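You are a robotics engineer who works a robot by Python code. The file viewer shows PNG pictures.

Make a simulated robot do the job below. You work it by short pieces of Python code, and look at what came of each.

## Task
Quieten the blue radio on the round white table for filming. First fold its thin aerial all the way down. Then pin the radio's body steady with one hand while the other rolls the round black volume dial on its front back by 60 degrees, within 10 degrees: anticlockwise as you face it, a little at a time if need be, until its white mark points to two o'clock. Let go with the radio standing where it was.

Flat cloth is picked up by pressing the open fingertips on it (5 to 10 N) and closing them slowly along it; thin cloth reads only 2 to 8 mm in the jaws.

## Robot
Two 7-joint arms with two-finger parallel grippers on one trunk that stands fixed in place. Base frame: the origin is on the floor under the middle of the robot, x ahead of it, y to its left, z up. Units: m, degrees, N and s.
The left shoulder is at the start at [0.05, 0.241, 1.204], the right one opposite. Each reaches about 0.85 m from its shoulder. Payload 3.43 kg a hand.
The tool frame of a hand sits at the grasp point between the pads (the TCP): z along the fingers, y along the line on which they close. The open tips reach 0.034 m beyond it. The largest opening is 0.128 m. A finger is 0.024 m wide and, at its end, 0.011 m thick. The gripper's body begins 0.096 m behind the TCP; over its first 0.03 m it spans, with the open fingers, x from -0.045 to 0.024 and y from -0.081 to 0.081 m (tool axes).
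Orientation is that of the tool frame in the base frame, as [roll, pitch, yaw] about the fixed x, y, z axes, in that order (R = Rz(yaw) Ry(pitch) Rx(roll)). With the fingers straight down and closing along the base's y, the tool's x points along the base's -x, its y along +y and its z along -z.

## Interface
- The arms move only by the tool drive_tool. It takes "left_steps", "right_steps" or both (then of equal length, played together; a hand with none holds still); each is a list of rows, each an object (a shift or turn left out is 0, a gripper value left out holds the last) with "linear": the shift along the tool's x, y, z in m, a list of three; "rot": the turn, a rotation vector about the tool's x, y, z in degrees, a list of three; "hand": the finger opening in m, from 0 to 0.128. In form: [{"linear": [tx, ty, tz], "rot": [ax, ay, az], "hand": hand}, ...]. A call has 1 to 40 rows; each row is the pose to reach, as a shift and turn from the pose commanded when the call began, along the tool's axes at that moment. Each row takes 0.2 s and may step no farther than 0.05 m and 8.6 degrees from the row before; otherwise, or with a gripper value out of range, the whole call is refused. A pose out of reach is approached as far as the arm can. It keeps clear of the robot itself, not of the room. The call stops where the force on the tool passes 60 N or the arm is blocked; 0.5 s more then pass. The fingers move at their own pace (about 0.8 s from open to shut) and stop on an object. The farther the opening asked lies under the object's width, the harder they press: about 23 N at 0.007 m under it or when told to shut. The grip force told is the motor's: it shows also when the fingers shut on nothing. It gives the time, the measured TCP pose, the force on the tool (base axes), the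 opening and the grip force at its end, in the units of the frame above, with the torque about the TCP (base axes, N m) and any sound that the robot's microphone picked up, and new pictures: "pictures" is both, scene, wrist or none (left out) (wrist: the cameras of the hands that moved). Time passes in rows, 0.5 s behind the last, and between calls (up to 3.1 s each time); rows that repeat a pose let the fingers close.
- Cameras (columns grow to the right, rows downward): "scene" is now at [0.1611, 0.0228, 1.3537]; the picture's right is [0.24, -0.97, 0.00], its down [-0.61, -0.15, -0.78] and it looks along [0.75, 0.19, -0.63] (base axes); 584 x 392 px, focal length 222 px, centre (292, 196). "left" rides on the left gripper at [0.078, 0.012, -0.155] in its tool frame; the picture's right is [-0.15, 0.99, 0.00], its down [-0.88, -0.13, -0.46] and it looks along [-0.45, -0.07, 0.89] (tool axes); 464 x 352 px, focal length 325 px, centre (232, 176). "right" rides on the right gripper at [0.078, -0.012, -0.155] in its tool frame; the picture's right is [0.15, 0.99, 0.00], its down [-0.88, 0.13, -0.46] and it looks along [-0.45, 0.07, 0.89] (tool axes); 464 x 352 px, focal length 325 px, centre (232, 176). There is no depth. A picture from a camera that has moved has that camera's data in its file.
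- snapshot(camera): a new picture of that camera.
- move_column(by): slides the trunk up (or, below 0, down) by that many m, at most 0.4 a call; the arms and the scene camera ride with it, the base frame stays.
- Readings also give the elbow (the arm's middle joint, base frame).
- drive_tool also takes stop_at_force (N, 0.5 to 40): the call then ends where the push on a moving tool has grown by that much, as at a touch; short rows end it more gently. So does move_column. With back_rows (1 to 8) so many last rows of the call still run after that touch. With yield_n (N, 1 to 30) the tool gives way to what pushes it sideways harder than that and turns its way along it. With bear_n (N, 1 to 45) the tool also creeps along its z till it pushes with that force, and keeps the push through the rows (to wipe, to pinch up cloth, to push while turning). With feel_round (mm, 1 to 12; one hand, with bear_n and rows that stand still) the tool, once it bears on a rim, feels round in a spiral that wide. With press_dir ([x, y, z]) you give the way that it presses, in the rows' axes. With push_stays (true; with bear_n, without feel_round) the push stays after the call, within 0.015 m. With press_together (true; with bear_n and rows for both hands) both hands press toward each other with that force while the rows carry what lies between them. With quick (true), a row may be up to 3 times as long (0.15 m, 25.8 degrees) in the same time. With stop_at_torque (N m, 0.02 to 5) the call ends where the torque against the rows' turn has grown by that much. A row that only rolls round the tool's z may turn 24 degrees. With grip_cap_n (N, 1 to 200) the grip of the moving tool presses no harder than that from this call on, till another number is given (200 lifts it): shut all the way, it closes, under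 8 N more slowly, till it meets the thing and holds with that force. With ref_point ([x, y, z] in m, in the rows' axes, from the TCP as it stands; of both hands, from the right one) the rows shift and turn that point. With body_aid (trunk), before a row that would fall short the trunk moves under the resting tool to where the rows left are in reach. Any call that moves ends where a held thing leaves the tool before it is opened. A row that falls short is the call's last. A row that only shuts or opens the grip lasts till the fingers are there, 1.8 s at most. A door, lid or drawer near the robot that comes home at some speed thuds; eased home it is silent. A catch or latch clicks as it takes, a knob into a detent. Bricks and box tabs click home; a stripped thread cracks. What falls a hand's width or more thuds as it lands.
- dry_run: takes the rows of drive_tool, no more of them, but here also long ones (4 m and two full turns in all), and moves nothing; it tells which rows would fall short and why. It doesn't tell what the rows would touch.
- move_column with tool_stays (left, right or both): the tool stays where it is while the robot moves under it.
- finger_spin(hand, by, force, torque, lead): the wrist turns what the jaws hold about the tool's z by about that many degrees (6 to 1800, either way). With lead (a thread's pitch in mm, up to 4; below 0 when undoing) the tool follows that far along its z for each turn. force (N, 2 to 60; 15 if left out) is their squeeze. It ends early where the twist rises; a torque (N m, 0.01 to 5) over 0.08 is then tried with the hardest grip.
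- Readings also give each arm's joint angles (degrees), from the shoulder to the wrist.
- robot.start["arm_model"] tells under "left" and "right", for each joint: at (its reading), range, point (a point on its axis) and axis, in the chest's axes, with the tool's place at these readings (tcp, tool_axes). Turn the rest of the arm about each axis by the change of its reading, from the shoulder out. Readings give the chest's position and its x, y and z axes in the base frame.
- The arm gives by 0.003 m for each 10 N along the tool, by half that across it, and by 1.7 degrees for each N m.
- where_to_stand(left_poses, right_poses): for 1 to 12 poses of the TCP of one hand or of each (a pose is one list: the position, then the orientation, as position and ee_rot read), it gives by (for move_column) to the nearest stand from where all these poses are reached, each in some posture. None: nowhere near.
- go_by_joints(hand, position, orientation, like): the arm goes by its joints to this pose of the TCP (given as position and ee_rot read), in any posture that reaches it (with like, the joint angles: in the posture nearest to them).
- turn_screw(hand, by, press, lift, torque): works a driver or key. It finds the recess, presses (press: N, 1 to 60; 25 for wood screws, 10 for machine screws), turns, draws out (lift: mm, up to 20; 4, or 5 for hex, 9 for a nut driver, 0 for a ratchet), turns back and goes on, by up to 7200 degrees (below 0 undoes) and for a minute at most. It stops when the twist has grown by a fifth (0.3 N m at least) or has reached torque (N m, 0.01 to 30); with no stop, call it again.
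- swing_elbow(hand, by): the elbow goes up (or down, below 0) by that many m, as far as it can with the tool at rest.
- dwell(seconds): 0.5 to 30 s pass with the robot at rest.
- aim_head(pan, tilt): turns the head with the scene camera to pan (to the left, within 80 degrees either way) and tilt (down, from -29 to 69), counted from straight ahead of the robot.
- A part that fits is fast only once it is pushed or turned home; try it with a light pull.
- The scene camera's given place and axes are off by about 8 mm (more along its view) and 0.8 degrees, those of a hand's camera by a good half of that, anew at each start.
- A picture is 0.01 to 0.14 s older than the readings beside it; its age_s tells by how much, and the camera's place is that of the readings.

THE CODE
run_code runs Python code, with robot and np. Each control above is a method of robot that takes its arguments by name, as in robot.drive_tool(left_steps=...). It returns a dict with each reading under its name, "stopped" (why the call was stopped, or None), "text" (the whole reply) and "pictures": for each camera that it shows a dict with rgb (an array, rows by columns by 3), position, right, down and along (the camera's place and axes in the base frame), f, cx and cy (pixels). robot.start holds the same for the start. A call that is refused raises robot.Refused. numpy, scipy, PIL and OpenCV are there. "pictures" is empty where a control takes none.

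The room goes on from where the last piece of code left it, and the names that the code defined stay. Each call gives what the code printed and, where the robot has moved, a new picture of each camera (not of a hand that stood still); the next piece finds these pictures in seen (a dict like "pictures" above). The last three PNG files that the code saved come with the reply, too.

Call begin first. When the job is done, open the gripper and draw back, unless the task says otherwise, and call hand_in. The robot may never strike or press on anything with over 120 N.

Request:
begin()

```text
The code runs in /workdir/runs/start0.
clock: 0.0
left_position: [0.2293, 0.2012, 1.3492]
left_ee_rot: [180.0, -0.1, 180.0]
left_wrist_force: [-0.1, 0.1, 1.0]
left_torque: [0.02, 0.02, -0.02]
left_gripper_width: 0.128
left_finger_force: 0.1
left_joint angles: [-3.5, 140.8, 60.9, 99.8, -23.0, 112.5, -123.1]
left_elbow: [0.0759, 0.4252, 1.4541]
right_position: [0.309, -0.3483, 1.2723]
right_ee_rot: [179.9, 0.0, 179.8]
right_wrist_force: [-0.8, 0.6, -0.1]
right_torque: [-0.03, 0.0, 0.0]
right_gripper_width: 0.128
right_finger_force: 0.1
right_joint angles: [1.5, 127.0, 33.1, 102.5, -43.6, 108.4, -148.6]
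right_elbow: [0.0614, -0.4836, 1.4]
trunk travel left (down, up): [-0.375, 0.026]
chest position: [-0.0002, 0.0004, 1.203]
chest axes: [[1.0, -0.0002, 0.0], [0.0002, 1.0, 0.0], [0.0, 0.0, 1.0]]
head pan, tilt: [14.1, 39.0]
at 0 s; pictures: scene, right, left
```

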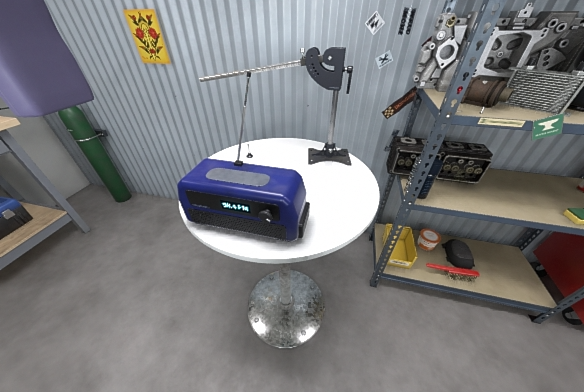

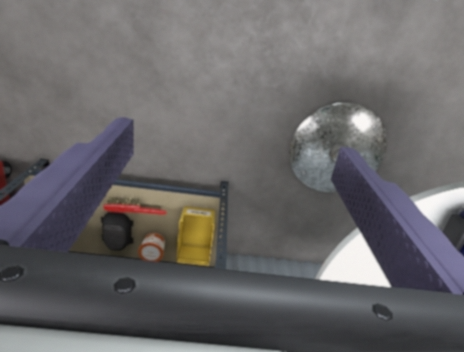

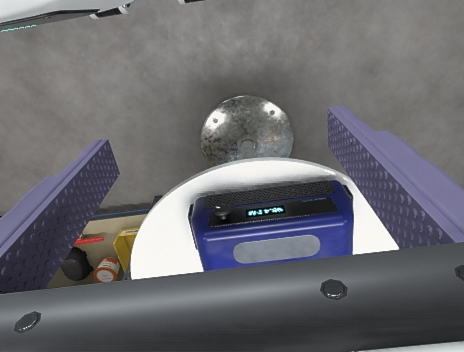

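```python
import numpy as np
from PIL import Image
print(robot.start.keys())
for k,v in robot.start['pictures'].items():
    print(k,{a:b for a,b in v.items() if a!='rgb'})
print(robot.start['arm_model'])
def crop(p,box,s,name):
    im=Image.fromarray(np.asarray(p['rgb']).astype(np.uint8)).crop(box)
    im=im.resize((im.width*s,im.height*s),Image.BICUBIC); im.save(name)
P0=robot.start['pictures']
crop(P0['scene'],(160,30,400,270),4,'a.png')
crop(P0['left'],(120,140,380,290),4,'b.png')
```

```text
dict_keys(['stopped', 'text', 'clock', 'left_position', 'left_ee_rot', 'left_wrist_force', 'left_torque', 'left_gripper_width', 'left_finger_force', 'left_joint angles', 'left_elbow', 'right_position', 'right_ee_rot', 'right_wrist_force', 'right_torque', 'right_gripper_width', 'right_finger_force', 'right_joint angles', 'right_elbow', 'trunk travel left (down, up)', 'chest position', 'chest axes', 'head pan, tilt', 'pictures', 'arm_model'])
scene {'position': array([0.1611, 0.0228, 1.3537]), 'right': array([ 0.2432, -0.97  ,  0.    ]), 'down': array([-0.6101, -0.153 , -0.7774]), 'along': array([ 0.7541,  0.1891, -0.629 ]), 'f': 222.2, 'cx': 292.0, 'cy': 196.0, 'age_s': 0.031}
right {'position': array([ 0.2304, -0.3598,  1.4276]), 'right': array([-1.448e-01,  9.895e-01,  2.000e-04]), 'down': array([0.8809, 0.1288, 0.4555]), 'along': array([ 0.4506,  0.0662, -0.8902]), 'f': 325.2, 'cx': 232.0, 'cy': 176.0, 'age_s': 0.02}
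left {'position': array([0.1515, 0.2133, 1.505 ]), 'right': array([ 0.1488,  0.9889, -0.0011]), 'down': array([ 0.881 , -0.132 ,  0.4543]), 'along': array([ 0.4491, -0.0685, -0.8908]), 'f': 325.2, 'cx': 232.0, 'cy': 176.0, 'age_s': 0.03}
{'left': {'at': [-3.52, 140.8, 60.9, 99.77, -22.97, 112.49, -123.05], 'range': [[-66.0, 170.0], [-23.0, 147.0], [-147.0, 147.0], [2.0, 144.0], [-164.0, 164.0], [-115.0, 115.0], [-172.0, 172.0]], 'point': [[0.05, 0.1768, 0.0], [0.05, 0.2412, 0.0], [0.0544, 0.2999, 0.0719], [0.0751, 0.4235, 0.2502], [0.1262, 0.3593, 0.3039], [0.229, 0.2013, 0.382], [0.229, 0.2013, 0.327]], 'axis': [[0.0, -1.0, 0.0], [0.9981, 0.0, -0.0614], [-0.0476, -0.6321, -0.7735], [0.8532, 0.3769, -0.3605], [-0.5038, 0.7745, -0.3825], [0.8383, 0.5453, 0.0001], [0.0, -0.0001, 1.0]], 'slides': [False, False, False, False, False, False, False], 'tcp': [0.229, 0.2014, 0.146], 'tool_axes': [[-1.0, 0.0002, 0.0], [0.0002, 1.0, 0.0001], [0.0, 0.0001, -1.0]]}, 'right': {'at': [1.46, 127.05, 33.06, 102.49, -43.63, 108.35, -148.6], 'range': [[-66.0, 170.0], [-23.0, 147.0], [-147.0, 147.0], [2.0, 144.0], [-164.0, 164.0], [-115.0, 115.0], [-172.0, 172.0]], 'point': [[0.05, -0.1767, 0.0], [0.05, -0.2411, 0.0], [0.0486, -0.3154, 0.056], [0.0618, -0.482, 0.1958], [0.1429, -0.4488, 0.2399], [0.3082, -0.3481, 0.3042], [0.3082, -0.3481, 0.2492]], 'axis': [[0.0, -1.0, 0.0], [-0.9997, 0.0, -0.0255], [-0.0153, -0.7981, 0.6023], [-0.5624, 0.5049, 0.6548], [0.8105, 0.4935, 0.3155], [-0.5201, 0.8541, 0.0001], [0.0006, 0.0004, -1.0]], 'slides': [False, False, False, False, False, False, False], 'tcp': [0.3083, -0.348, 0.0682], 'tool_axes': [[-1.0, 0.001, -0.0006], [0.001, 1.0, 0.0004], [0.0006, 0.0004, -1.0]]}}
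at 0 s; pictures: a.png, b.png
```

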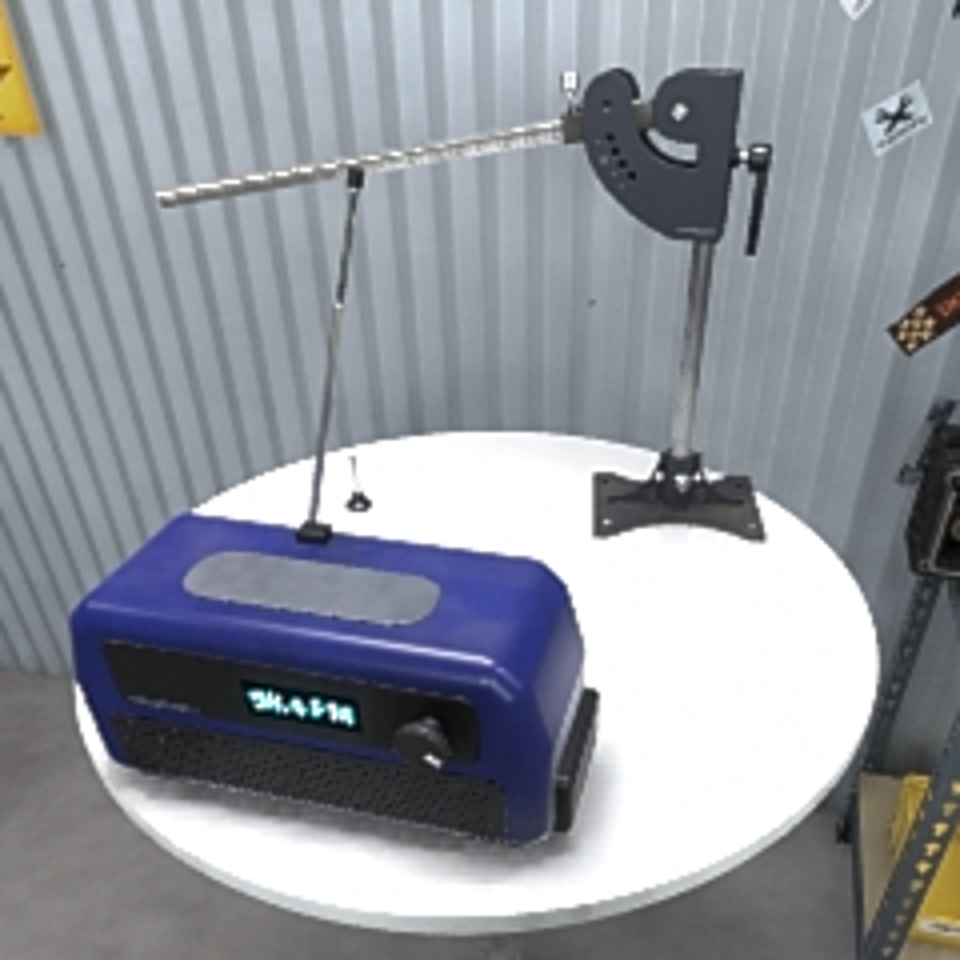

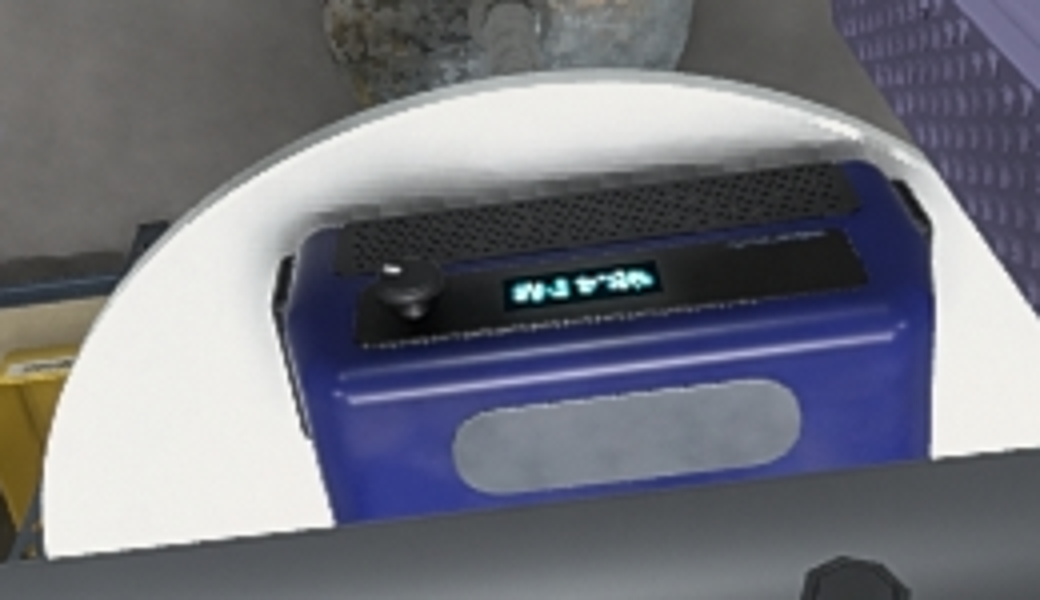

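```python
from scipy.spatial.transform import Rotation as Rot
def ray(p,u,v):
    d=np.array(p['along'])+np.array(p['right'])*(u-p['cx'])/p['f']+np.array(p['down'])*(v-p['cy'])/p['f']
    return np.array(p['position']),d/np.linalg.norm(d)
def tri(*obs):
    A=np.zeros((3,3));b=np.zeros(3);rs=[]
    for p,u,v in obs:
        o,d=ray(p,u,v);M=np.eye(3)-np.outer(d,d);A+=M;b+=M@o;rs.append((o,M))
    x=np.linalg.solve(A,b)
    return x.round(4),[round(float(np.linalg.norm(M@(x-o))),4) for o,M in rs]
def proj(p,x):
    d=np.array(x)-p['position'];z=d@p['along']
    return np.array([p['cx']+p['f']*(d@p['right'])/z,p['cy']+p['f']*(d@p['down'])/z])
def onz(p,u,v,z):
    o,d=ray(p,u,v);return (o+d*(z-o[2])/d[2]).round(4)
S=P0['scene'];L=P0['left']
def s(u,v):return (S,160+u/4,30+v/4)
def l(u,v):return (L,120+u/4,140+v/4)
print('dial',tri(s(423,742),l(408,285)))
print('mark',tri(s(433,760),l(392,269)))
print('disp',tri(s(302,706),l(583,286)))
print('grey R',tri(s(440,598),l(453,452)))
print('grey L',tri(s(182,580),l(802,420)))
print('panel TL',tri(s(102,643),l(868,285)))
print('panel TR',tri(s(476,700),l(356,346)))
print('grille BR',tri(s(503,838),l(343,225)))
print('grille BL',tri(s(128,768),l(835,165)))
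```

```text
dial (array([0.4479, 0.15  , 1.0504]), [0.0044, 0.0044])
mark (array([0.4432, 0.1437, 1.0441]), [0.0045, 0.0045])
disp (array([0.4635, 0.2223, 1.0444]), [0.0046, 0.0046])
grey R (array([0.5046, 0.1591, 1.0936]), [0.0066, 0.0066])
grey L (array([0.5094, 0.3048, 1.0842]), [0.0003, 0.0003])
panel TL (array([0.468 , 0.337 , 1.0615]), [0.0039, 0.0039])
panel TR (array([0.4609, 0.1265, 1.0712]), [0.0047, 0.0047])
grille BR (array([0.4589, 0.1146, 0.9757]), [0.0052, 0.0052])
grille BL (array([0.464 , 0.3484, 0.9679]), [0.0037, 0.0037])
at 0 s; pictures: none, as the robot has not moved
```

```python
print('base',onz(*s(314,534),1.095))
b=onz(*s(314,534),1.095)
o,d=ray(*s(355,177)); t=(b[0]-o[0])/d[0]; print('tip if same x',o+t*d, np.linalg.norm(o+t*d-b))
for n,uv in dict(front=(480,918),right=(878,660),back=(480,432),left=(75,700),standFL=(594,534),standFR=(763,538),standBL=(595,474),pin=(358,502),pole=(680,495)).items():
    print(n,onz(*s(*uv),0.96))
for n,uv in dict(FL=(85,605),FR=(490,662),BR=(540,562),BL=(182,517)).items():
    print(n,onz(*s(*uv),1.09))
st=dict(robot.start)
def Rm(e): return Rot.from_euler('xyz',e,degrees=True).as_matrix()
def eul(R): return Rot.from_matrix(R).as_euler('xyz',degrees=True)
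def frame(z,x):
    z=np.array(z,float);z/=np.linalg.norm(z);x=np.array(x,float);x-=z*(x@z);x/=np.linalg.norm(x)
    return np.column_stack([x,np.cross(z,x),z])
def pose(h): return np.array(st[h+'_position'],float),Rm(st[h+'_ee_rot'])
def rows_to(p0,R0,p1,R1,step=0.03,ang=7,hand=None,n=None):
    dl=R0.T@(np.array(p1)-p0);rv=Rot.from_matrix(R0.T@R1).as_rotvec(degrees=True)
    if n is None: n=max(1,int(np.ceil(max(np.linalg.norm(dl)/step,np.linalg.norm(rv)/ang))))
    rows=[]
    for i in range(1,n+1):
        r={'linear':(dl*i/n).tolist(),'rot':(rv*i/n).tolist()}
        if hand is not None:r['hand']=hand
        rows.append(r)
    return rows
def upd(r,show=True):
    st.update({k:v for k,v in r.items() if k!='pictures'})
    if show: print(r['text'])
    return r
def dry(h,p,R):
    p0,R0=pose(h);r=robot.dry_run(**{h+'_steps':rows_to(p0,R0,p,R,step=0.05,ang=8.5)});print(r['text'])
dry('right',[0.36,0.05,1.12],frame([1,0.3,-0.1],[0,0,1]))
dry('right',[0.36,0.05,1.12],frame([1,0.3,-0.1],[0,-1,0]))
dry('right',[0.36,0.05,1.12],frame([1,0.3,-0.1],[0,0,-1]))
dry('right',[0.36,0.05,1.12],frame([1,0.3,-0.1],[0,1,0]))
```

```text
base [0.5551 0.2462 1.095 ]
tip if same x [0.5551     0.19755064 1.27685722] 0.18825198406770896
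front [0.4232 0.1143 0.96  ]
right [ 0.6977 -0.0982  0.96  ]
back [0.9929 0.2828 0.96  ]
left [0.522  0.4265 0.96  ]
standFL [0.8192 0.1293 0.96  ]
standFR [ 0.8478 -0.0119  0.96  ]
standBL [0.9291 0.1493 0.96  ]
pin [0.8226 0.348  0.96  ]
pole [0.907  0.0656 0.96  ]
FL [0.4686 0.3346 1.09  ]
FR [0.4743 0.1199 1.09  ]
BR [0.5653 0.1174 1.09  ]
BL [0.5618 0.3348 1.09  ]
right hand would fall short: row 12, 13, 14, 15, 16, 17, 18, 19, 20 (row 12: joint 4 at its end (1 is at the shoulder); short by 0.022 m and 8.0 degrees; no clear posture reaches the last pose from here; it does with the tool turned by [8.0, -20.0, 21.0] degrees about the base axes; with body_aid the robot looks for a place from which the rows are in reach)
right hand would fall short: row 8, 9, 10, 11, 12, 13, 14, 15 (row 8: joint 2, 4 at its end (1 is at the shoulder); short by 0.01 m and 3.0 degrees; no clear posture reaches the last pose from here; it does with the tool turned by [8.0, -20.0, 21.0] degrees about the base axes; with body_aid the robot looks for a place from which the rows are in reach)
right hand would fall short: row 6, 7, 8, 9, 10, 11 (row 6: joint 4 at its end (1 is at the shoulder); short by 0.029 m and 6.0 degrees; no clear posture reaches the last pose from here; it does with the tool turned by [8.0, -20.0, 21.0] degrees about the base axes; with body_aid the robot looks for a place from which the rows are in reach)
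right hand would fall short: row 7, 8, 9, 10, 11, 12, 13 (row 7: joint 4 at its end (1 is at the shoulder); short by 0.021 m and 5.0 degrees; no clear posture reaches the last pose from here; it does with the tool turned by [8.0, -20.0, 21.0] degrees about the base axes; with body_aid the robot looks for a place from which the rows are in reach)
at 0 s; pictures: scene
```

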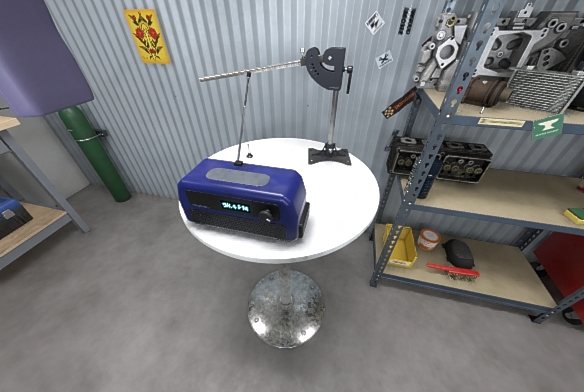

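```python
def P6(p,R): return list(map(float,p))+list(map(float,eul(R)))
for roll in range(0,360,45):
    a=np.radians(roll)
    R=frame([1,0,0],[0,-np.sin(a),np.cos(a)])
    for x in (0.39,0.43):
        r=robot.where_to_stand(right_poses=[P6([x,0.15,1.05],R)])
        print(roll,x,r['text'])
for roll in (0,90,180,270):
    a=np.radians(roll)
    R=frame([1,0,0],[0,-np.sin(a),np.cos(a)])
    dry('right',[0.42,0.15,1.05],R)
```

```text
code4:7: UserWarning: Gimbal lock detected. Setting third angle to zero since it is not possible to uniquely determine all angles.
  r=robot.where_to_stand(right_poses=[P6([x,0.15,1.05],R)])
0 0.39 by: None
0 0.43 by: None
45 0.39 by: None
45 0.43 by: None
90 0.39 by: None
90 0.43 by: None
135 0.39 by: None
135 0.43 by: None
180 0.39 by: None
180 0.43 by: None
225 0.39 by: None
225 0.43 by: None
270 0.39 by: None
270 0.43 by: None
315 0.39 by: None
315 0.43 by: None
right hand would fall short: row 11, 12, 13, 14, 15, 16, 17, 18, 19, 20, 21, 22 (row 11: joint 4 at its end (1 is at the shoulder); short by 0.016 m and 5.0 degrees; no clear posture reaches the last pose from here; it does with the tool turned by [0.0, 0.0, 15.0] degrees about the base axes; with body_aid the robot looks for a place from which the rows are in reach)
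right hand would fall short: row 6, 7, 8, 9, 10, 11, 12, 13, 14, 15 (row 6: joint 2 at its end (1 is at the shoulder); short by 0.021 m and 4.0 degrees; no clear posture reaches the last pose from here; it does with the tool turned by [0.0, 11.0, 11.0] degrees about the base axes; with body_aid the robot looks for a place from which the rows are in reach)
right hand would fall short: row 6, 7, 8, 9, 10, 11, 12 (row 6: joint 2 at its end (1 is at the shoulder); short by 0.006 m and 1.0 degrees; no clear posture reaches the last pose from here; it does with the tool turned by [0.0, 11.0, 11.0] degrees about the base axes; with body_aid the robot looks for a place from which the rows are in reach)
right hand would fall short: row 7, 8, 9, 10, 11, 12, 13, 14, 15 (row 7: joint 4 at its end (1 is at the shoulder); short by 0.018 m and 4.0 degrees; another posture of the arm reaches the last pose; with body_aid the robot looks for a place from which the rows are in reach)
at 0 s; pictures: scene
```

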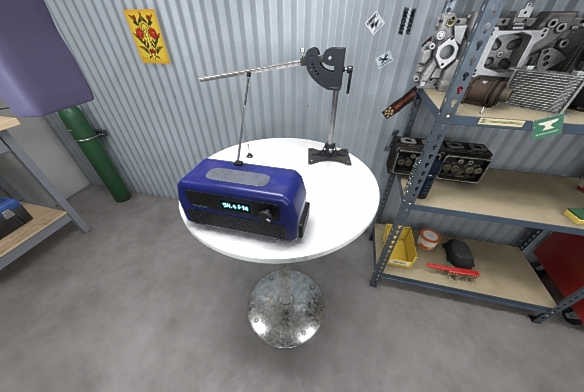

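```python
import warnings; warnings.filterwarnings('ignore')
AM=robot.start['arm_model']
def fk(h,q,full=False):
    m=AM[h];R=np.eye(3);t=np.zeros(3);pts=[]
    for i in range(7):
        a=np.array(m['axis'][i]);a=a/np.linalg.norm(a);p=np.array(m['point'][i])
        pts.append(R@p+t)
        Ri=Rot.from_rotvec(a*np.radians(q[i]-m['at'][i])).as_matrix()
        t=t+R@(p-Ri@p);R=R@Ri
    P=R@np.array(m['tcp'])+t;RR=R@np.array(m['tool_axes']).T
    return (P,RR,np.array(pts)) if full else (P,RR)
def move(h,p,R=None,hand=None,step=0.03,ang=7,show=True,**kw):
    p0,R0=pose(h)
    if R is None:R=R0
    rows=rows_to(p0,R0,p,R,step,ang,hand)
    return upd(getattr(robot,'drive_tool')(**{h+'_steps':rows},**kw),show)
R=frame([np.sin(np.radians(35)),0,-np.cos(np.radians(35))],[-1,0,0])
dry('left',[0.40,0.22,1.33],R)
```

```text
every row is in reach
at 0 s; pictures: scene
```

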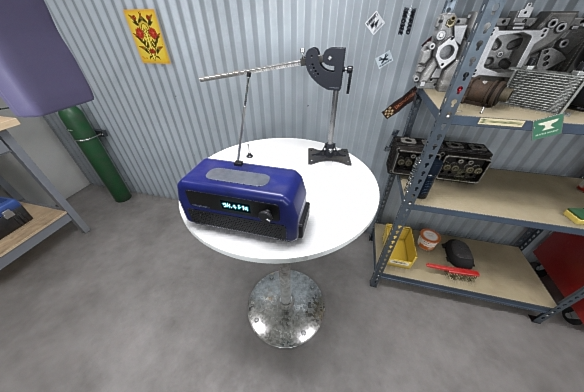

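```python
r=move('left',[0.40,0.22,1.33],R,pictures='wrist')
L1=r['pictures']['left']
crop(L1,(100,0,380,280),4,'a.png')
```

```text
clock: 1.7
left_position: [0.4001, 0.2199, 1.3303]
left_ee_rot: [-179.9, 35.1, -179.9]
left_wrist_force: [0.6, -0.2, 0.1]
left_torque: [-0.01, -0.02, -0.03]
left_gripper_width: 0.128
left_finger_force: 0.0
left_joint angles: [-7.1, 135.5, 56.0, 109.0, -58.4, 83.1, -127.5]
left_elbow: [0.0918, 0.4464, 1.4318]
right_position: [0.3088, -0.3481, 1.2724]
right_ee_rot: [179.9, 0.0, 179.8]
right_wrist_force: [0.2, 0.5, 0.4]
right_torque: [0.0, 0.0, 0.0]
right_gripper_width: 0.128
right_finger_force: 0.1
right_joint angles: [1.5, 127.0, 33.1, 102.5, -43.6, 108.4, -148.6]
right_elbow: [0.0629, -0.4818, 1.3998]
left joints allow a turn about the tool's z of: [50.0, -310.0]
trunk travel left (down, up): [-0.375, 0.026]
chest position: [-0.0003, 0.0006, 1.2031]
chest axes: [[1.0, 0.0, 0.0001], [0.0, 1.0, -0.0002], [-0.0001, 0.0002, 1.0]]
head pan, tilt: [14.1, 39.0]
at 2 s; pictures: scene, left, a.png
```

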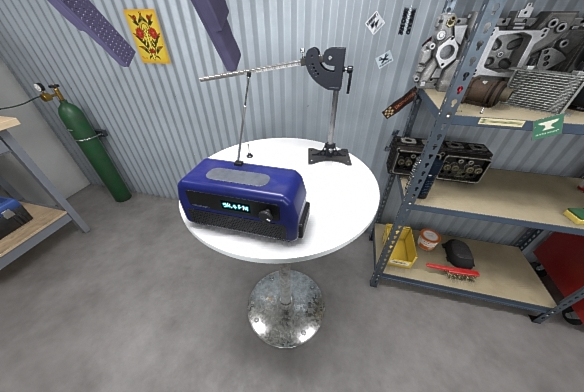

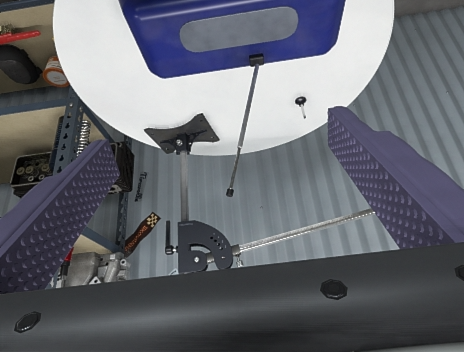

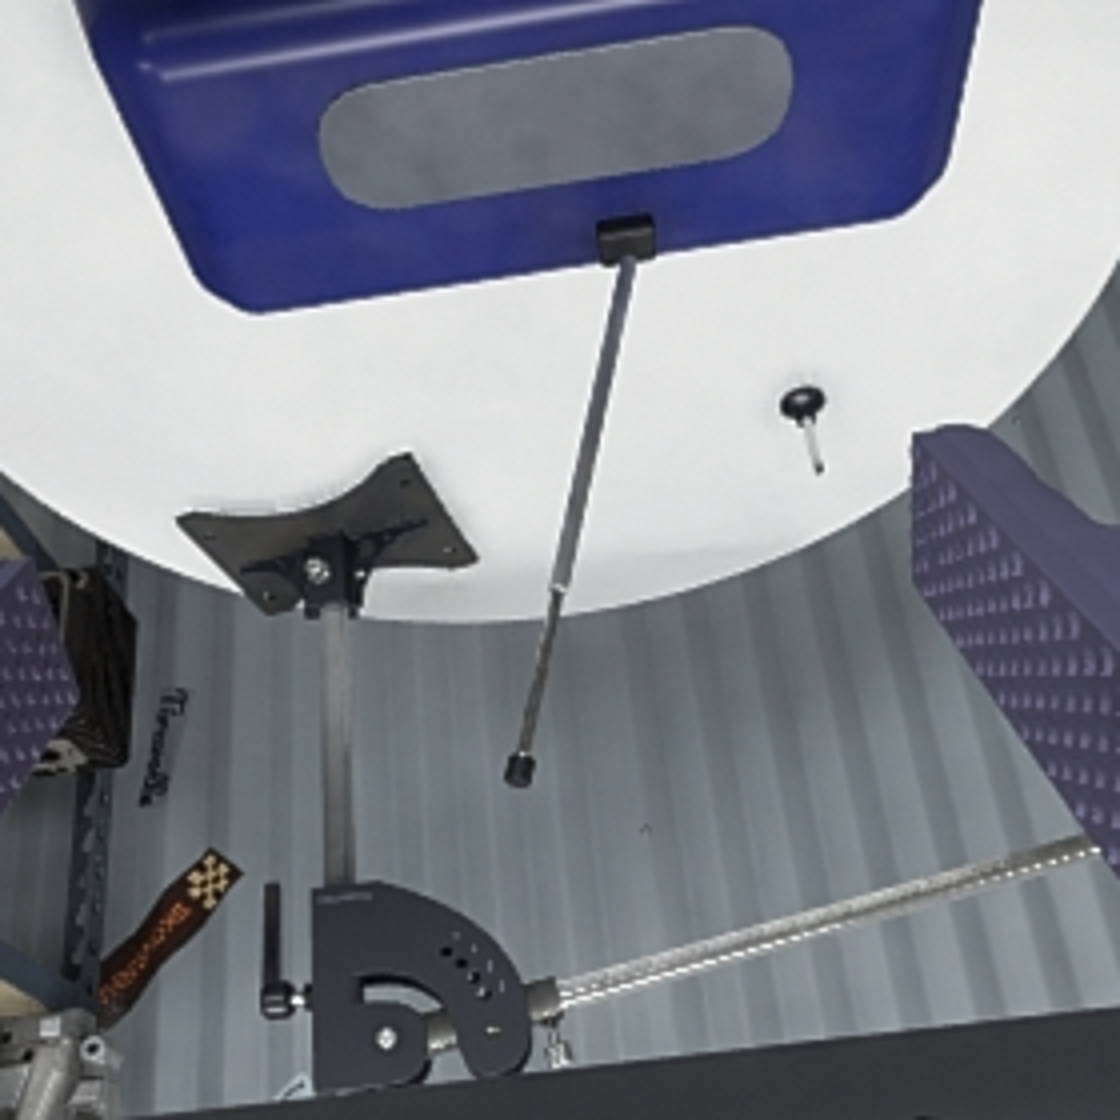

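```python
def l1(u,v):return (L1,100+u/4,v/4)
print('tip',tri(s(355,177),l1(518,770)))
print('joint',tri(s(340,305),l1(561,588)))
print('block',tri(s(314,533),l1(626,238)))
print('rod base',tri(s(315,520),l1(628,258)))
print('grey R',tri(s(440,598),l1(318,145),l(453,452)))
print('grey L',tri(s(182,580),l1(793,85),l(802,420)))
print('pin',tri(s(358,502),l1(802,402)))
print('standFL',tri(s(594,534),l1(408,453)))
print('standFR',tri(s(763,538),l1(177,519)))
print('pivot',tri(s(680,111),l1(386,1037)))
print('rod end',tri(s(160,199),(L1,376,211)))
```

```text
tip (array([0.5579, 0.2011, 1.2728]), [0.0039, 0.0039])
joint (array([0.5598, 0.2174, 1.2174]), [0.0043, 0.0043])
block (array([0.556 , 0.2508, 1.0902]), [0.0048, 0.0048])
rod base (array([0.5584, 0.2504, 1.0971]), [0.0052, 0.0052])
grey R (array([0.5044, 0.1613, 1.0904]), [0.0098, 0.0065, 0.0035])
grey L (array([0.5091, 0.3049, 1.0842]), [0.0001, 0.0005, 0.0005])
pin (array([0.8075, 0.3459, 0.9625]), [0.0067, 0.0067])
standFL (array([0.8064, 0.1316, 0.9601]), [0.0075, 0.0075])
standFR (array([ 0.8318, -0.0078,  0.9619]), [0.0071, 0.0071])
pivot (array([0.8689, 0.0966, 1.2605]), [0.0061, 0.0061])
rod end (array([0.7394, 0.4144, 1.2333]), [0.0124, 0.0124])
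at 2 s; pictures: none, as the robot has not moved
```

```python
import time
D=np.array([0.450,0.148,1.05])
def dialR(alpha,c,side,ax=np.array([1.,0,0])):
    a=np.radians(alpha);c=np.radians(c)
    up=np.array([0,0,1.]);up=up-ax*(up@ax);up/=np.linalg.norm(up);rt=np.cross(ax,up)
    u=np.sin(c)*rt+np.cos(c)*up
    z=np.cos(a)*ax-np.sin(a)*u
    return frame(z,side*u)
t0=time.time()
for side in (-1,1):
  for alpha in (20,30,45):
    out=[]
    for c in (0,30,60,90,120):
        R=dialR(alpha,c,side);p=D-0.028*R[:,2]
        r=robot.where_to_stand(right_poses=[P6(p,R)])
        out.append(r['by'])
    print(side,alpha,out,round(time.time()-t0))
print(r)
```

```text
-1 20 [None, 0.0, None, 0.0, 0.0] 1
-1 30 [0.0, 0.0, 0.0, 0.0, 0.0] 1
-1 45 [0.0, 0.0, 0.0, -0.1, -0.1] 2
1 20 [None, 0.0, 0.0, 0.0, 0.0] 2
1 30 [-0.1, 0.0, 0.0, 0.0, 0.0] 3
1 45 [0.0, 0.0, 0.0, 0.0, 0.0] 4
{'stopped': None, 'text': 'by: 0.0', 'by': 0.0, 'pictures': {}}
at 2 s; pictures: scene
```

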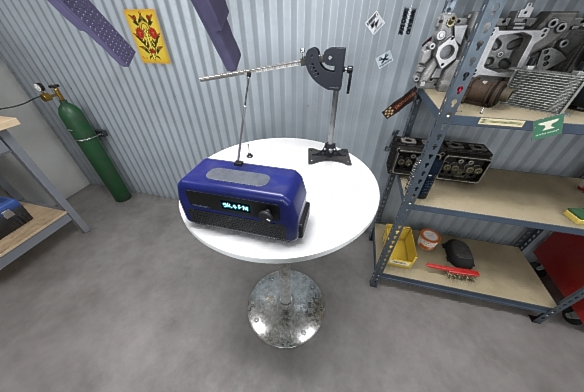

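```python
CAM={}
for h in ('left','right'):
    p=np.array(robot.start[h+'_position']);R=Rm(robot.start[h+'_ee_rot']);c=P0[h]
    CAM[h]=(R.T@(c['position']-p),R.T@np.column_stack([c['right'],c['down'],c['along']]))
print(CAM)
def lookpose(h,cpos,target,xhint):
    cpos=np.array(cpos,float);d=np.array(target)-cpos;d/=np.linalg.norm(d)
    t,Rc=CAM[h];dt=Rc@np.array([0,-46/325,1]);dt/=np.linalg.norm(dt)
    R=frame(d,xhint)@frame(dt,[1,0,0]).T
    return cpos-R@t,R
p,R=lookpose('left',[0.32,0.42,1.36],[0.54,0.23,1.14],[-0.3,0.3,-1])
print(p,eul(R),R[:,2]);dry('left',p,R)
```

```text
{'left': (array([ 0.0780718 ,  0.0121    , -0.15566398]), array([[-1.48801693e-01, -8.80205755e-01, -4.50654054e-01],
       [ 9.88900000e-01, -1.32000000e-01, -6.85000000e-02],
       [ 8.40293464e-04, -4.55836942e-01,  8.90014816e-01]])), 'right': (array([ 0.07855938, -0.01150323, -0.15532031]), array([[ 0.14825312, -0.88044504, -0.45036617],
       [ 0.98898737,  0.13266893,  0.06621869],
       [ 0.00152611, -0.45526914,  0.89031693]]))}
[0.43198744 0.31712687 1.27427473] [175.39179384  34.02169733 137.26118388] [ 0.46412866 -0.31947861 -0.82614648]
left hand would fall short: row 5 (row 5: joint 7 at its end (1 is at the shoulder); short by 0.02 m and 7.0 degrees; another posture of the arm reaches the last pose; with body_aid the robot looks for a place from which the rows are in reach)
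at 2 s; pictures: scene
```

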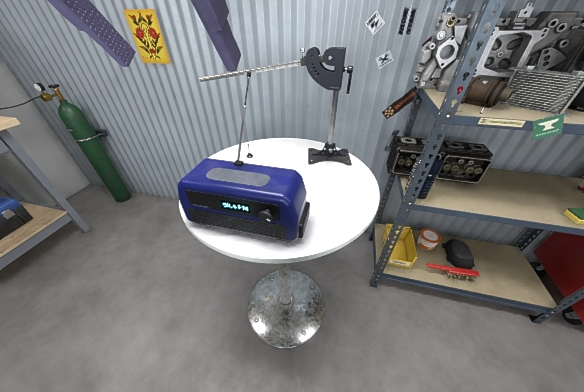

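```python
p,R=lookpose('left',[0.32,0.42,1.36],[0.54,0.23,1.14],[-0.6,0,-1])
print(p,eul(R),R[:,2])
p0,R0=pose('left');r=robot.dry_run(left_steps=rows_to(p0,R0,p,R));print(r)
if 'every row' in r['text']:
    r=move('left',p,R,pictures='wrist');L2=r['pictures']['left'];crop(L2,(100,0,380,280),4,'a.png')
```

```text
[0.4379022  0.32392013 1.27432258] [-164.35555487   30.92060246  161.46991026] [ 0.38346    -0.41293955 -0.82609888]
{'stopped': None, 'text': 'every row is in reach', 'every row is in reach': '', 'pictures': {}}
clock: 3.2
left_position: [0.4381, 0.3248, 1.2758]
left_ee_rot: [-164.4, 30.7, 161.2]
left_wrist_force: [0.1, -0.8, 0.4]
left_torque: [0.02, 0.01, 0.02]
left_gripper_width: 0.128
left_finger_force: 0.0
left_joint angles: [-24.6, 111.2, 60.0, 95.7, -53.2, 87.0, -173.0]
left_elbow: [0.1101, 0.526, 1.3163]
right_position: [0.3089, -0.3481, 1.2724]
right_ee_rot: [179.9, 0.1, 179.8]
right_wrist_force: [-0.4, -0.1, -0.3]
right_torque: [0.02, -0.01, 0.01]
right_gripper_width: 0.128
right_finger_force: 0.1
right_joint angles: [1.5, 127.0, 33.1, 102.5, -43.6, 108.3, -148.6]
right_elbow: [0.061, -0.4824, 1.402]
left joints allow a turn about the tool's z of: [0.0, -360.0]
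trunk travel left (down, up): [-0.375, 0.026]
chest position: [-0.0003, 0.0004, 1.2031]
chest axes: [[1.0, 0.0, 0.0001], [0.0, 1.0, 0.0], [-0.0001, 0.0, 1.0]]
head pan, tilt: [14.1, 39.0]
at 3 s; pictures: scene, left, a.png
```

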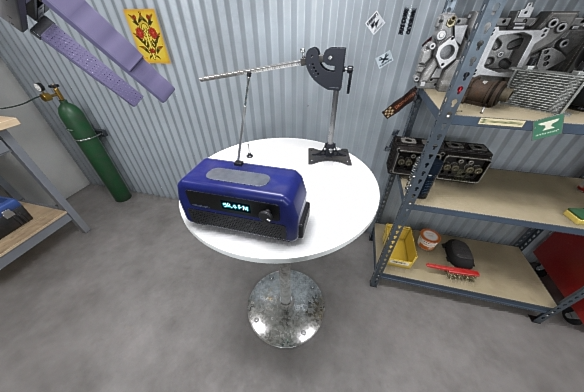

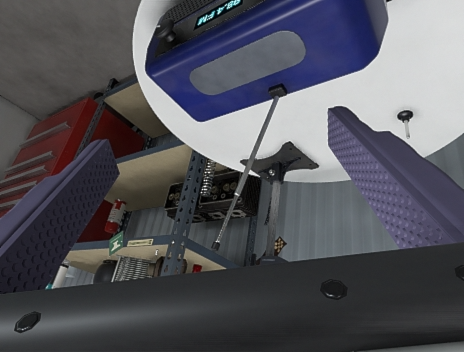

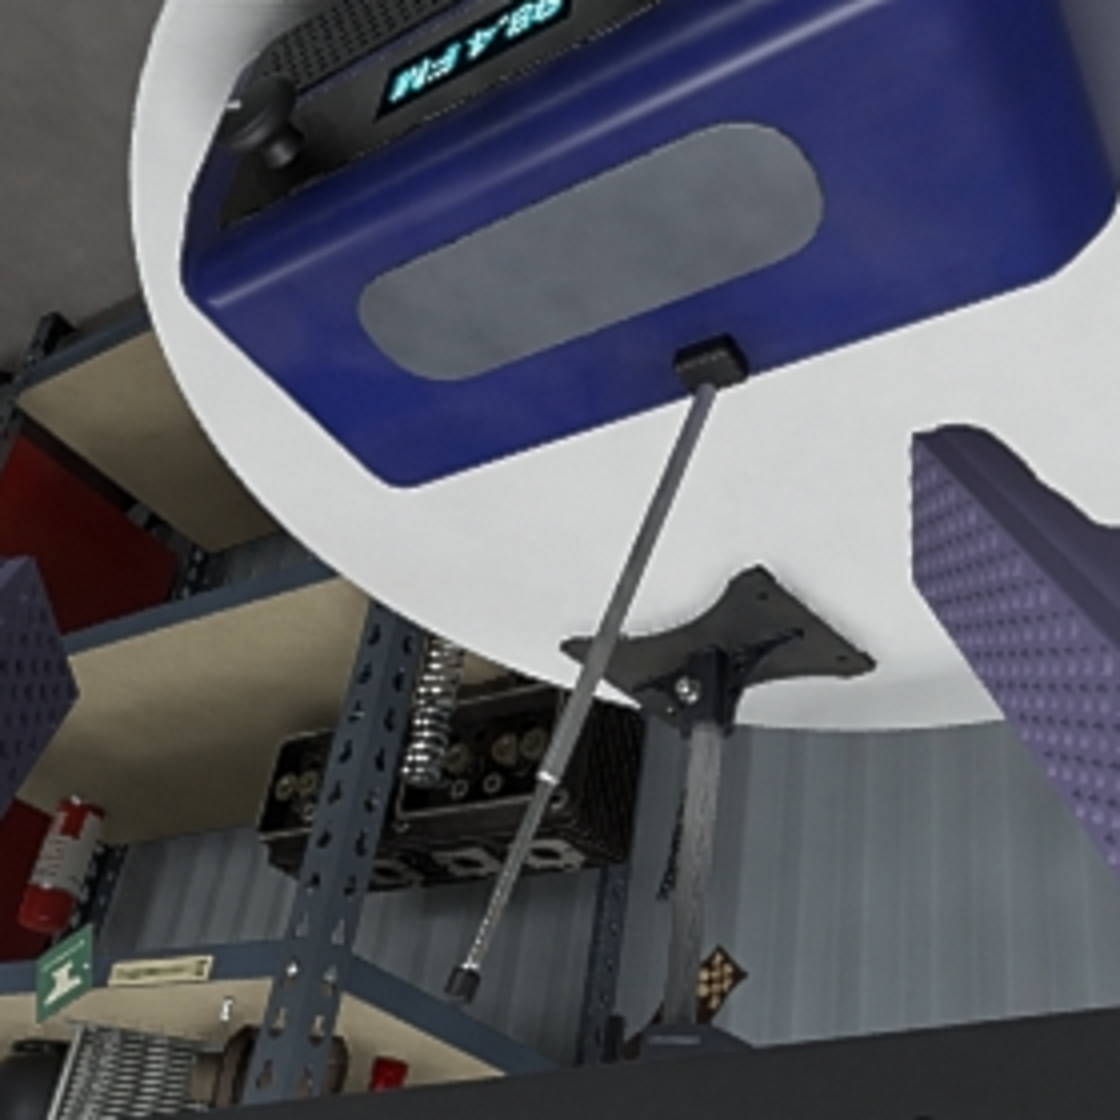

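```python
def l2(u,v):return (L2,100+u/4,v/4)
print('tip',tri(l2(461,984),l1(518,770)))
print('joint',tri(l2(547,777),l1(561,588)))
print('block',tri(l2(711,363),l1(626,238)))
print('rod base',tri(l2(708,386),l1(628,258)))
print('pin',tri((L2,405,115),l1(802,402)))
print('standFL',tri(l2(760,566),l1(408,453)))
print('mark',tri(l2(233,104),l(392,269)))
print('dial',tri(l2(258,115),l(408,285)))
print('stem',tri(l2(282,150),l(412,312)))
print('panel TR',tri(l2(220,228),l(356,346)))
print('disp TR',tri(l2(374,118),l(505,311)))
p,R=lookpose('right',[0.30,-0.08,1.22],[0.50,0.18,1.10],[-0.5,0.2,-1])
print(p,eul(R),R[:,2]);dry('right',p,R)
```

```text
tip (array([0.5792, 0.2007, 1.259 ]), [0.0002, 0.0002])
joint (array([0.5785, 0.2186, 1.2005]), [0.0002, 0.0002])
block (array([0.5806, 0.2553, 1.0565]), [0.0008, 0.0008])
rod base (array([0.5811, 0.2548, 1.0658]), [0.0007, 0.0007])
pin (array([0.8756, 0.3646, 0.8988]), [0.0001, 0.0001])
standFL (array([0.8694, 0.1237, 0.899 ]), [0.0003, 0.0003])
mark (array([0.4584, 0.1416, 1.007 ]), [0.0028, 0.0028])
dial (array([0.4648, 0.1481, 1.0104]), [0.0036, 0.0036])
stem (array([0.4773, 0.148 , 1.0131]), [0.0039, 0.0039])
panel TR (array([0.4802, 0.1226, 1.0319]), [0.0027, 0.0027])
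disp TR (array([0.4778, 0.1899, 1.0222]), [0.003, 0.003])
[0.40996762 0.05008057 1.1823906 ] [ 146.55923523   42.58112688 -164.18708418] [ 0.39308742  0.68407761 -0.61442665]
every row is in reach
at 3 s; pictures: scene
```

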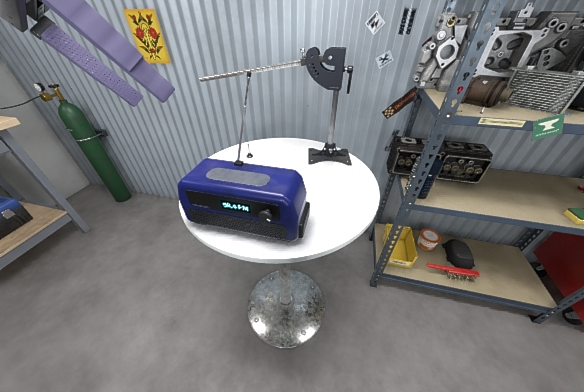

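```python
r=move('right',p,R,pictures='both');R1=r['pictures']['right'];S1=r['pictures']['scene'];crop(R1,(100,0,380,280),4,'a.png')
```

```text
clock: 6.6
left_position: [0.4382, 0.3248, 1.2757]
left_ee_rot: [-164.7, 30.7, 161.2]
left_wrist_force: [-0.5, 0.2, 0.1]
left_torque: [0.02, 0.0, -0.03]
left_gripper_width: 0.128
left_finger_force: 0.1
left_joint angles: [-24.4, 111.3, 59.9, 95.7, -53.4, 87.0, -172.7]
left_elbow: [0.1101, 0.526, 1.3163]
right_position: [0.4076, 0.0511, 1.1817]
right_ee_rot: [146.5, 42.4, -163.9]
right_wrist_force: [-0.7, 0.7, 0.5]
right_torque: [0.01, 0.04, 0.03]
right_gripper_width: 0.128
right_finger_force: 0.0
right_joint angles: [-44.3, 146.7, 68.1, 124.1, -86.1, 28.6, -109.6]
right_elbow: [0.2442, -0.3945, 1.3896]
right joints allow a turn about the tool's z of: [280.0, -60.0]
trunk travel left (down, up): [-0.375, 0.026]
chest position: [-0.0004, -0.0011, 1.2025]
chest axes: [[1.0, 0.0, 0.0], [0.0, 1.0, 0.0003], [0.0, -0.0003, 1.0]]
head pan, tilt: [14.1, 39.0]
at 7 s; pictures: scene, right, a.png
```

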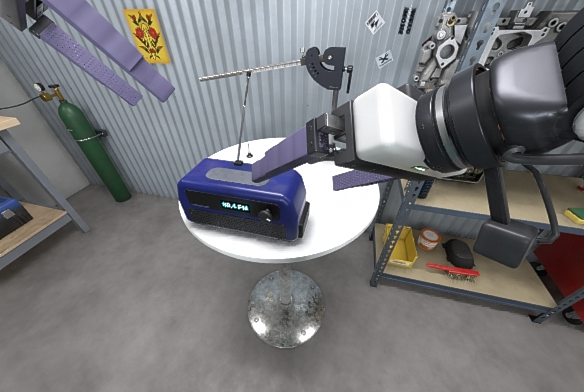

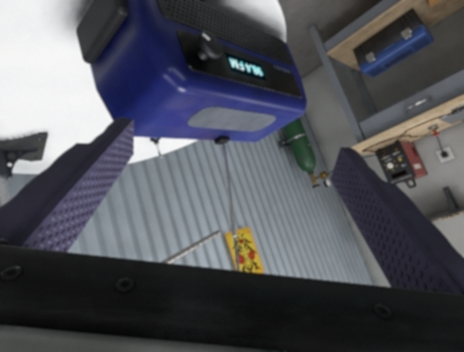

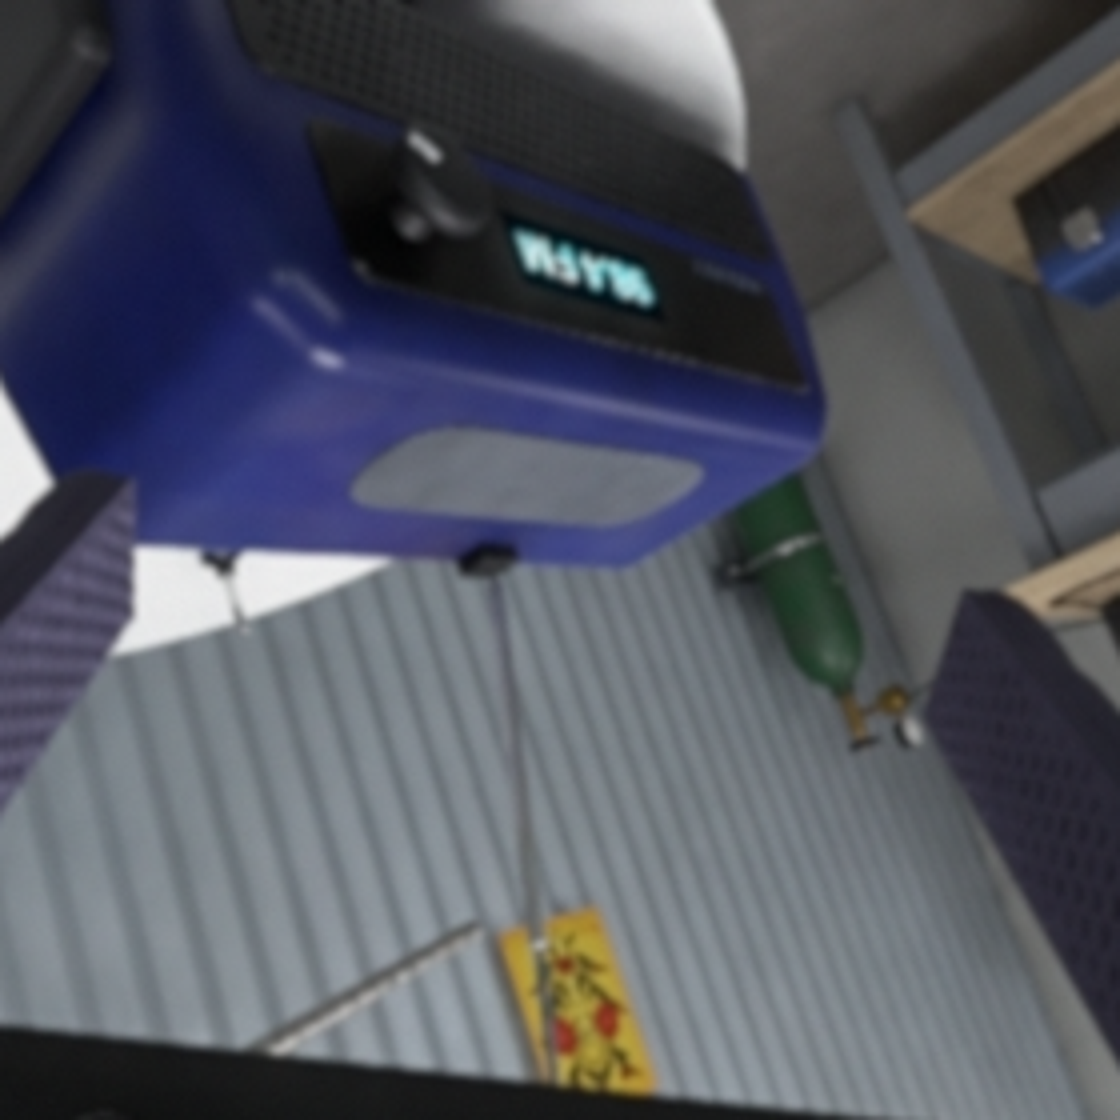

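```python
from scipy.optimize import least_squares
def r1(u,v):return (R1,100+u/4,v/4)
for h in ('left','right'):
    t,Rc=CAM[h]
    for x in (0.012,-0.012):
        for y in (0.064,-0.064):
            d=Rc.T@(np.array([x,y,0.034])-t);print(h,x,y,(232+325.2*d[0]/d[2]).round(1),(176+325.2*d[1]/d[2]).round(1))
for p_,n in ((S,'scene'),(S1,'scene'),(L,'left'),(L1,'left'),(L2,'left'),(R1,'right'),(P0['right'],'right')): p_['cam']=n
OBS={
'tip':[s(355,177),l1(518,770),l2(461,984)],
'joint':[s(340,305),l1(561,588),l2(547,777),r1(540,943)],
'block':[s(314,533),l1(626,238),l2(711,363),r1(489,560)],
'pin':[s(358,502),l1(802,402),(L2,405,115)],
'pintip':[s(353,457),l1(819,472),(L2,409,138),r1(248,632)],
'standFL':[s(594,534),l1(408,453),l2(760,566)],
'standFR':[s(763,538),l1(177,519),l2(560,645)],
'mark':[s(433,760),l(392,269),l2(233,104),r1(425,148)],
'panelTR':[s(476,700),l(356,346),l2(220,228),r1(358,272)],
'panelTL':[s(102,643),l(868,285),r1(808,390)],
'dispTR':[s(363,700),l(505,311),l2(374,118),r1(520,280)],
'rodend':[s(160,199),r1(478,928)],
'pivot':[s(680,111),l1(386,1037)],
}
def cam_corr(p,c):
    Rc=np.column_stack([p['right'],p['down'],p['along']])
    q=dict(p);q['position']=p['position']+Rc@c[:3];R2=Rc@Rot.from_rotvec(c[3:6]).as_matrix()
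    q['right'],q['down'],q['along']=R2.T;return q
def ba(OBS,dist=False,verbose=True):
    names=list(OBS);cams=['scene','left','right']
    x0=np.concatenate([np.zeros(24)]+[tri(*OBS[n])[0] for n in names])
    def res(x):
        C=dict(zip(cams,x[:24].reshape(3,8)));X=x[24:].reshape(-1,3);out=[]
        for n,Xi in zip(names,X):
            for p,u,v in OBS[n]:
                c=C[p['cam']];q=cam_corr(p,c);w=(proj(q,Xi)-[p['cx'],p['cy']])/p['f']
                w=w*(1+c[6]*(w@w))*(1+c[7])*p['f']+[p['cx'],p['cy']]
                out+=list((w-[u,v])/0.7)
        for k in cams:
            sc=1 if k=='scene' else 0.6
            out+=list(C[k][:3]/(0.006*sc))+list(C[k][3:6]/np.radians(0.6*sc))+[C[k][6]/(0.1 if dist else 1e-5),C[k][7]/(0.02 if dist else 1e-5)]
        return np.array(out)
    f=least_squares(res,x0,loss='soft_l1',f_scale=2)
    C=dict(zip(cams,f.x[:24].reshape(3,8)));X=dict(zip(names,f.x[24:].reshape(-1,3)))
    if verbose:
        print('cost',f.cost)
        for k in cams:print(k,(C[k][:3]*1000).round(1),np.degrees(C[k][3:6]).round(2),C[k][6:].round(3))
        i=0;rr=res(f.x)*0.7
        for n in names:
            m=len(OBS[n]);print(n,X[n].round(4),rr[i:i+2*m].round(1));i+=2*m
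    return C,X
C,X=ba(OBS);C2,X2=ba(OBS,True)
```

```text
left 0.012 0.064 334.2 117.4
left 0.012 -0.064 127.9 146.9
left -0.012 0.064 334.5 153.8
left -0.012 -0.064 138.5 180.4
right 0.012 0.064 336.0 147.9
right 0.012 -0.064 129.5 118.4
right -0.012 0.064 325.4 181.4
right -0.012 -0.064 129.2 154.8
cost 14.033645464819372
scene [-0.8  4.5  1.8] [-0.49 -0.31  0.37] [ 0. -0.]
left [9.5 3.  4.5] [-0.31  0.52 -0.04] [0. 0.]
right [ 2.7 -1.2 -5.3] [-0.19 -0.35  0.23] [-0. -0.]
tip [0.5857 0.2128 1.2622] [ 0.2  0.2  0.2 -0.5 -0.1  0.5]
joint [0.5854 0.2302 1.2042] [-0.3 -0.1 -0.3 -0.4  0.2  0.1 -0.1  0.2]
block [0.5853 0.2674 1.0653] [ 0.3  0.   0.1 -0.  -0.   0.1  0.1 -0.1]
pin [0.8675 0.3764 0.9185] [ 0.   0.3  0.1 -0.  -0.   0.2]
pintip [0.8695 0.3772 0.9692] [-0.5 -0.6  0.3  0.1 -0.2 -0.6 -0.5  0.2]
standFL [0.8691 0.1412 0.9136] [ 0.1  0.4  0.3  0.  -0.1  0.2]
standFR [ 0.897  -0.0119  0.9157] [ 0.1  0.   0.1 -0.3 -0.   0.3]
mark [0.468  0.1542 1.0115] [ 0.6 -0.2 -0.3  0.2  0.3 -0.1  0.4 -0.1]
panelTR [0.4881 0.1371 1.0387] [-0.3  0.4  0.4  0.3 -0.2  0.2 -0.1 -0.1]
panelTL [0.4869 0.3576 1.0395] [ 0.2 -0.5  0.1 -0.5 -0.1  0.1]
dispTR [0.4866 0.2017 1.027 ] [-0.5  0.2 -0.5 -0.1  0.3  0.4  0.2 -0.2]
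rodend [0.9663 0.5827 1.1588] [-0.1  0.1 -0.   0.1]
pivot [0.9316 0.1018 1.246 ] [ 0. -0.  0. -0.]
cost 11.184764049597362
scene [0.9 5.4 0.2] [-0.53 -0.24  0.4 ] [ 0.007 -0.001]
left [7.8 3.3 0.8] [-0.23  0.38 -0.08] [0.038 0.005]
right [ 1.2 -1.4 -1.7] [-0.17 -0.3   0.22] [-0.018 -0.016]
tip [0.5849 0.2103 1.2621] [ 0.2  0.   0.1 -0.3 -0.   0.3]
joint [0.5844 0.2277 1.204 ] [-0.4 -0.1 -0.3 -0.3  0.1  0.1 -0.1  0.1]
block [0.5843 0.2647 1.065 ] [ 0.2  0.1  0.3 -0.3 -0.1  0.4  0.  -0.1]
pin [0.8617 0.3708 0.9217] [-0.   0.2  0.  -0.1  0.   0.2]
pintip [0.866  0.3719 0.9699] [-0.3 -0.5 -0.   0.  -0.  -0.6 -0.3  0.3]
standFL [0.8673 0.138  0.9134] [ 0.   0.5  0.3 -0.1 -0.1  0.4]
standFR [ 0.895  -0.0147  0.9157] [-0.   0.1 -0.1 -0.4  0.1  0.5]
mark [0.4672 0.1514 1.0113] [ 0.7 -0.2 -0.2  0.3  0.2 -0.3  0.3 -0. ]
panelTR [0.4871 0.1344 1.0386] [-0.2  0.3  0.4  0.3 -0.3  0.3 -0.1 -0.2]
panelTL [0.4848 0.3539 1.0398] [ 0.2 -0.2  0.1 -0.6 -0.2  0.3]
dispTR [0.4855 0.199  1.0268] [-0.4  0.2 -0.4 -0.1  0.2  0.4  0.2 -0.1]
rodend [0.9569 0.572  1.1604] [ 0.1 -0.1  0.  -0.1]
pivot [0.9307 0.099  1.2448] [-0.   0.1 -0.   0.1]
at 7 s; pictures: none, as the robot has not moved
```

```python
def multi(items,name):
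    ims=[]
    for p,box,sc,g in items:
        a=np.asarray(p['rgb']).astype(float)/255
        im=Image.fromarray((a**g*255).astype(np.uint8)).crop(box);ims.append(im.resize((im.width*sc,im.height*sc),Image.BICUBIC))
    W=sum(i.width for i in ims);H=max(i.height for i in ims);o=Image.new('RGB',(W,H));x=0
    for i in ims:o.paste(i,(x,0));x+=i.width
    o.save(name)
multi([(L,(80,120,140,190),8,0.7),(L2,(310,90,370,160),8,0.7)],'a.png')
multi([(P0['right'],(95,100,155,170),8,0.7),(P0['right'],(315,130,375,200),8,0.7)],'b.png')
```

```text
at 7 s; pictures: a.png, b.png
```

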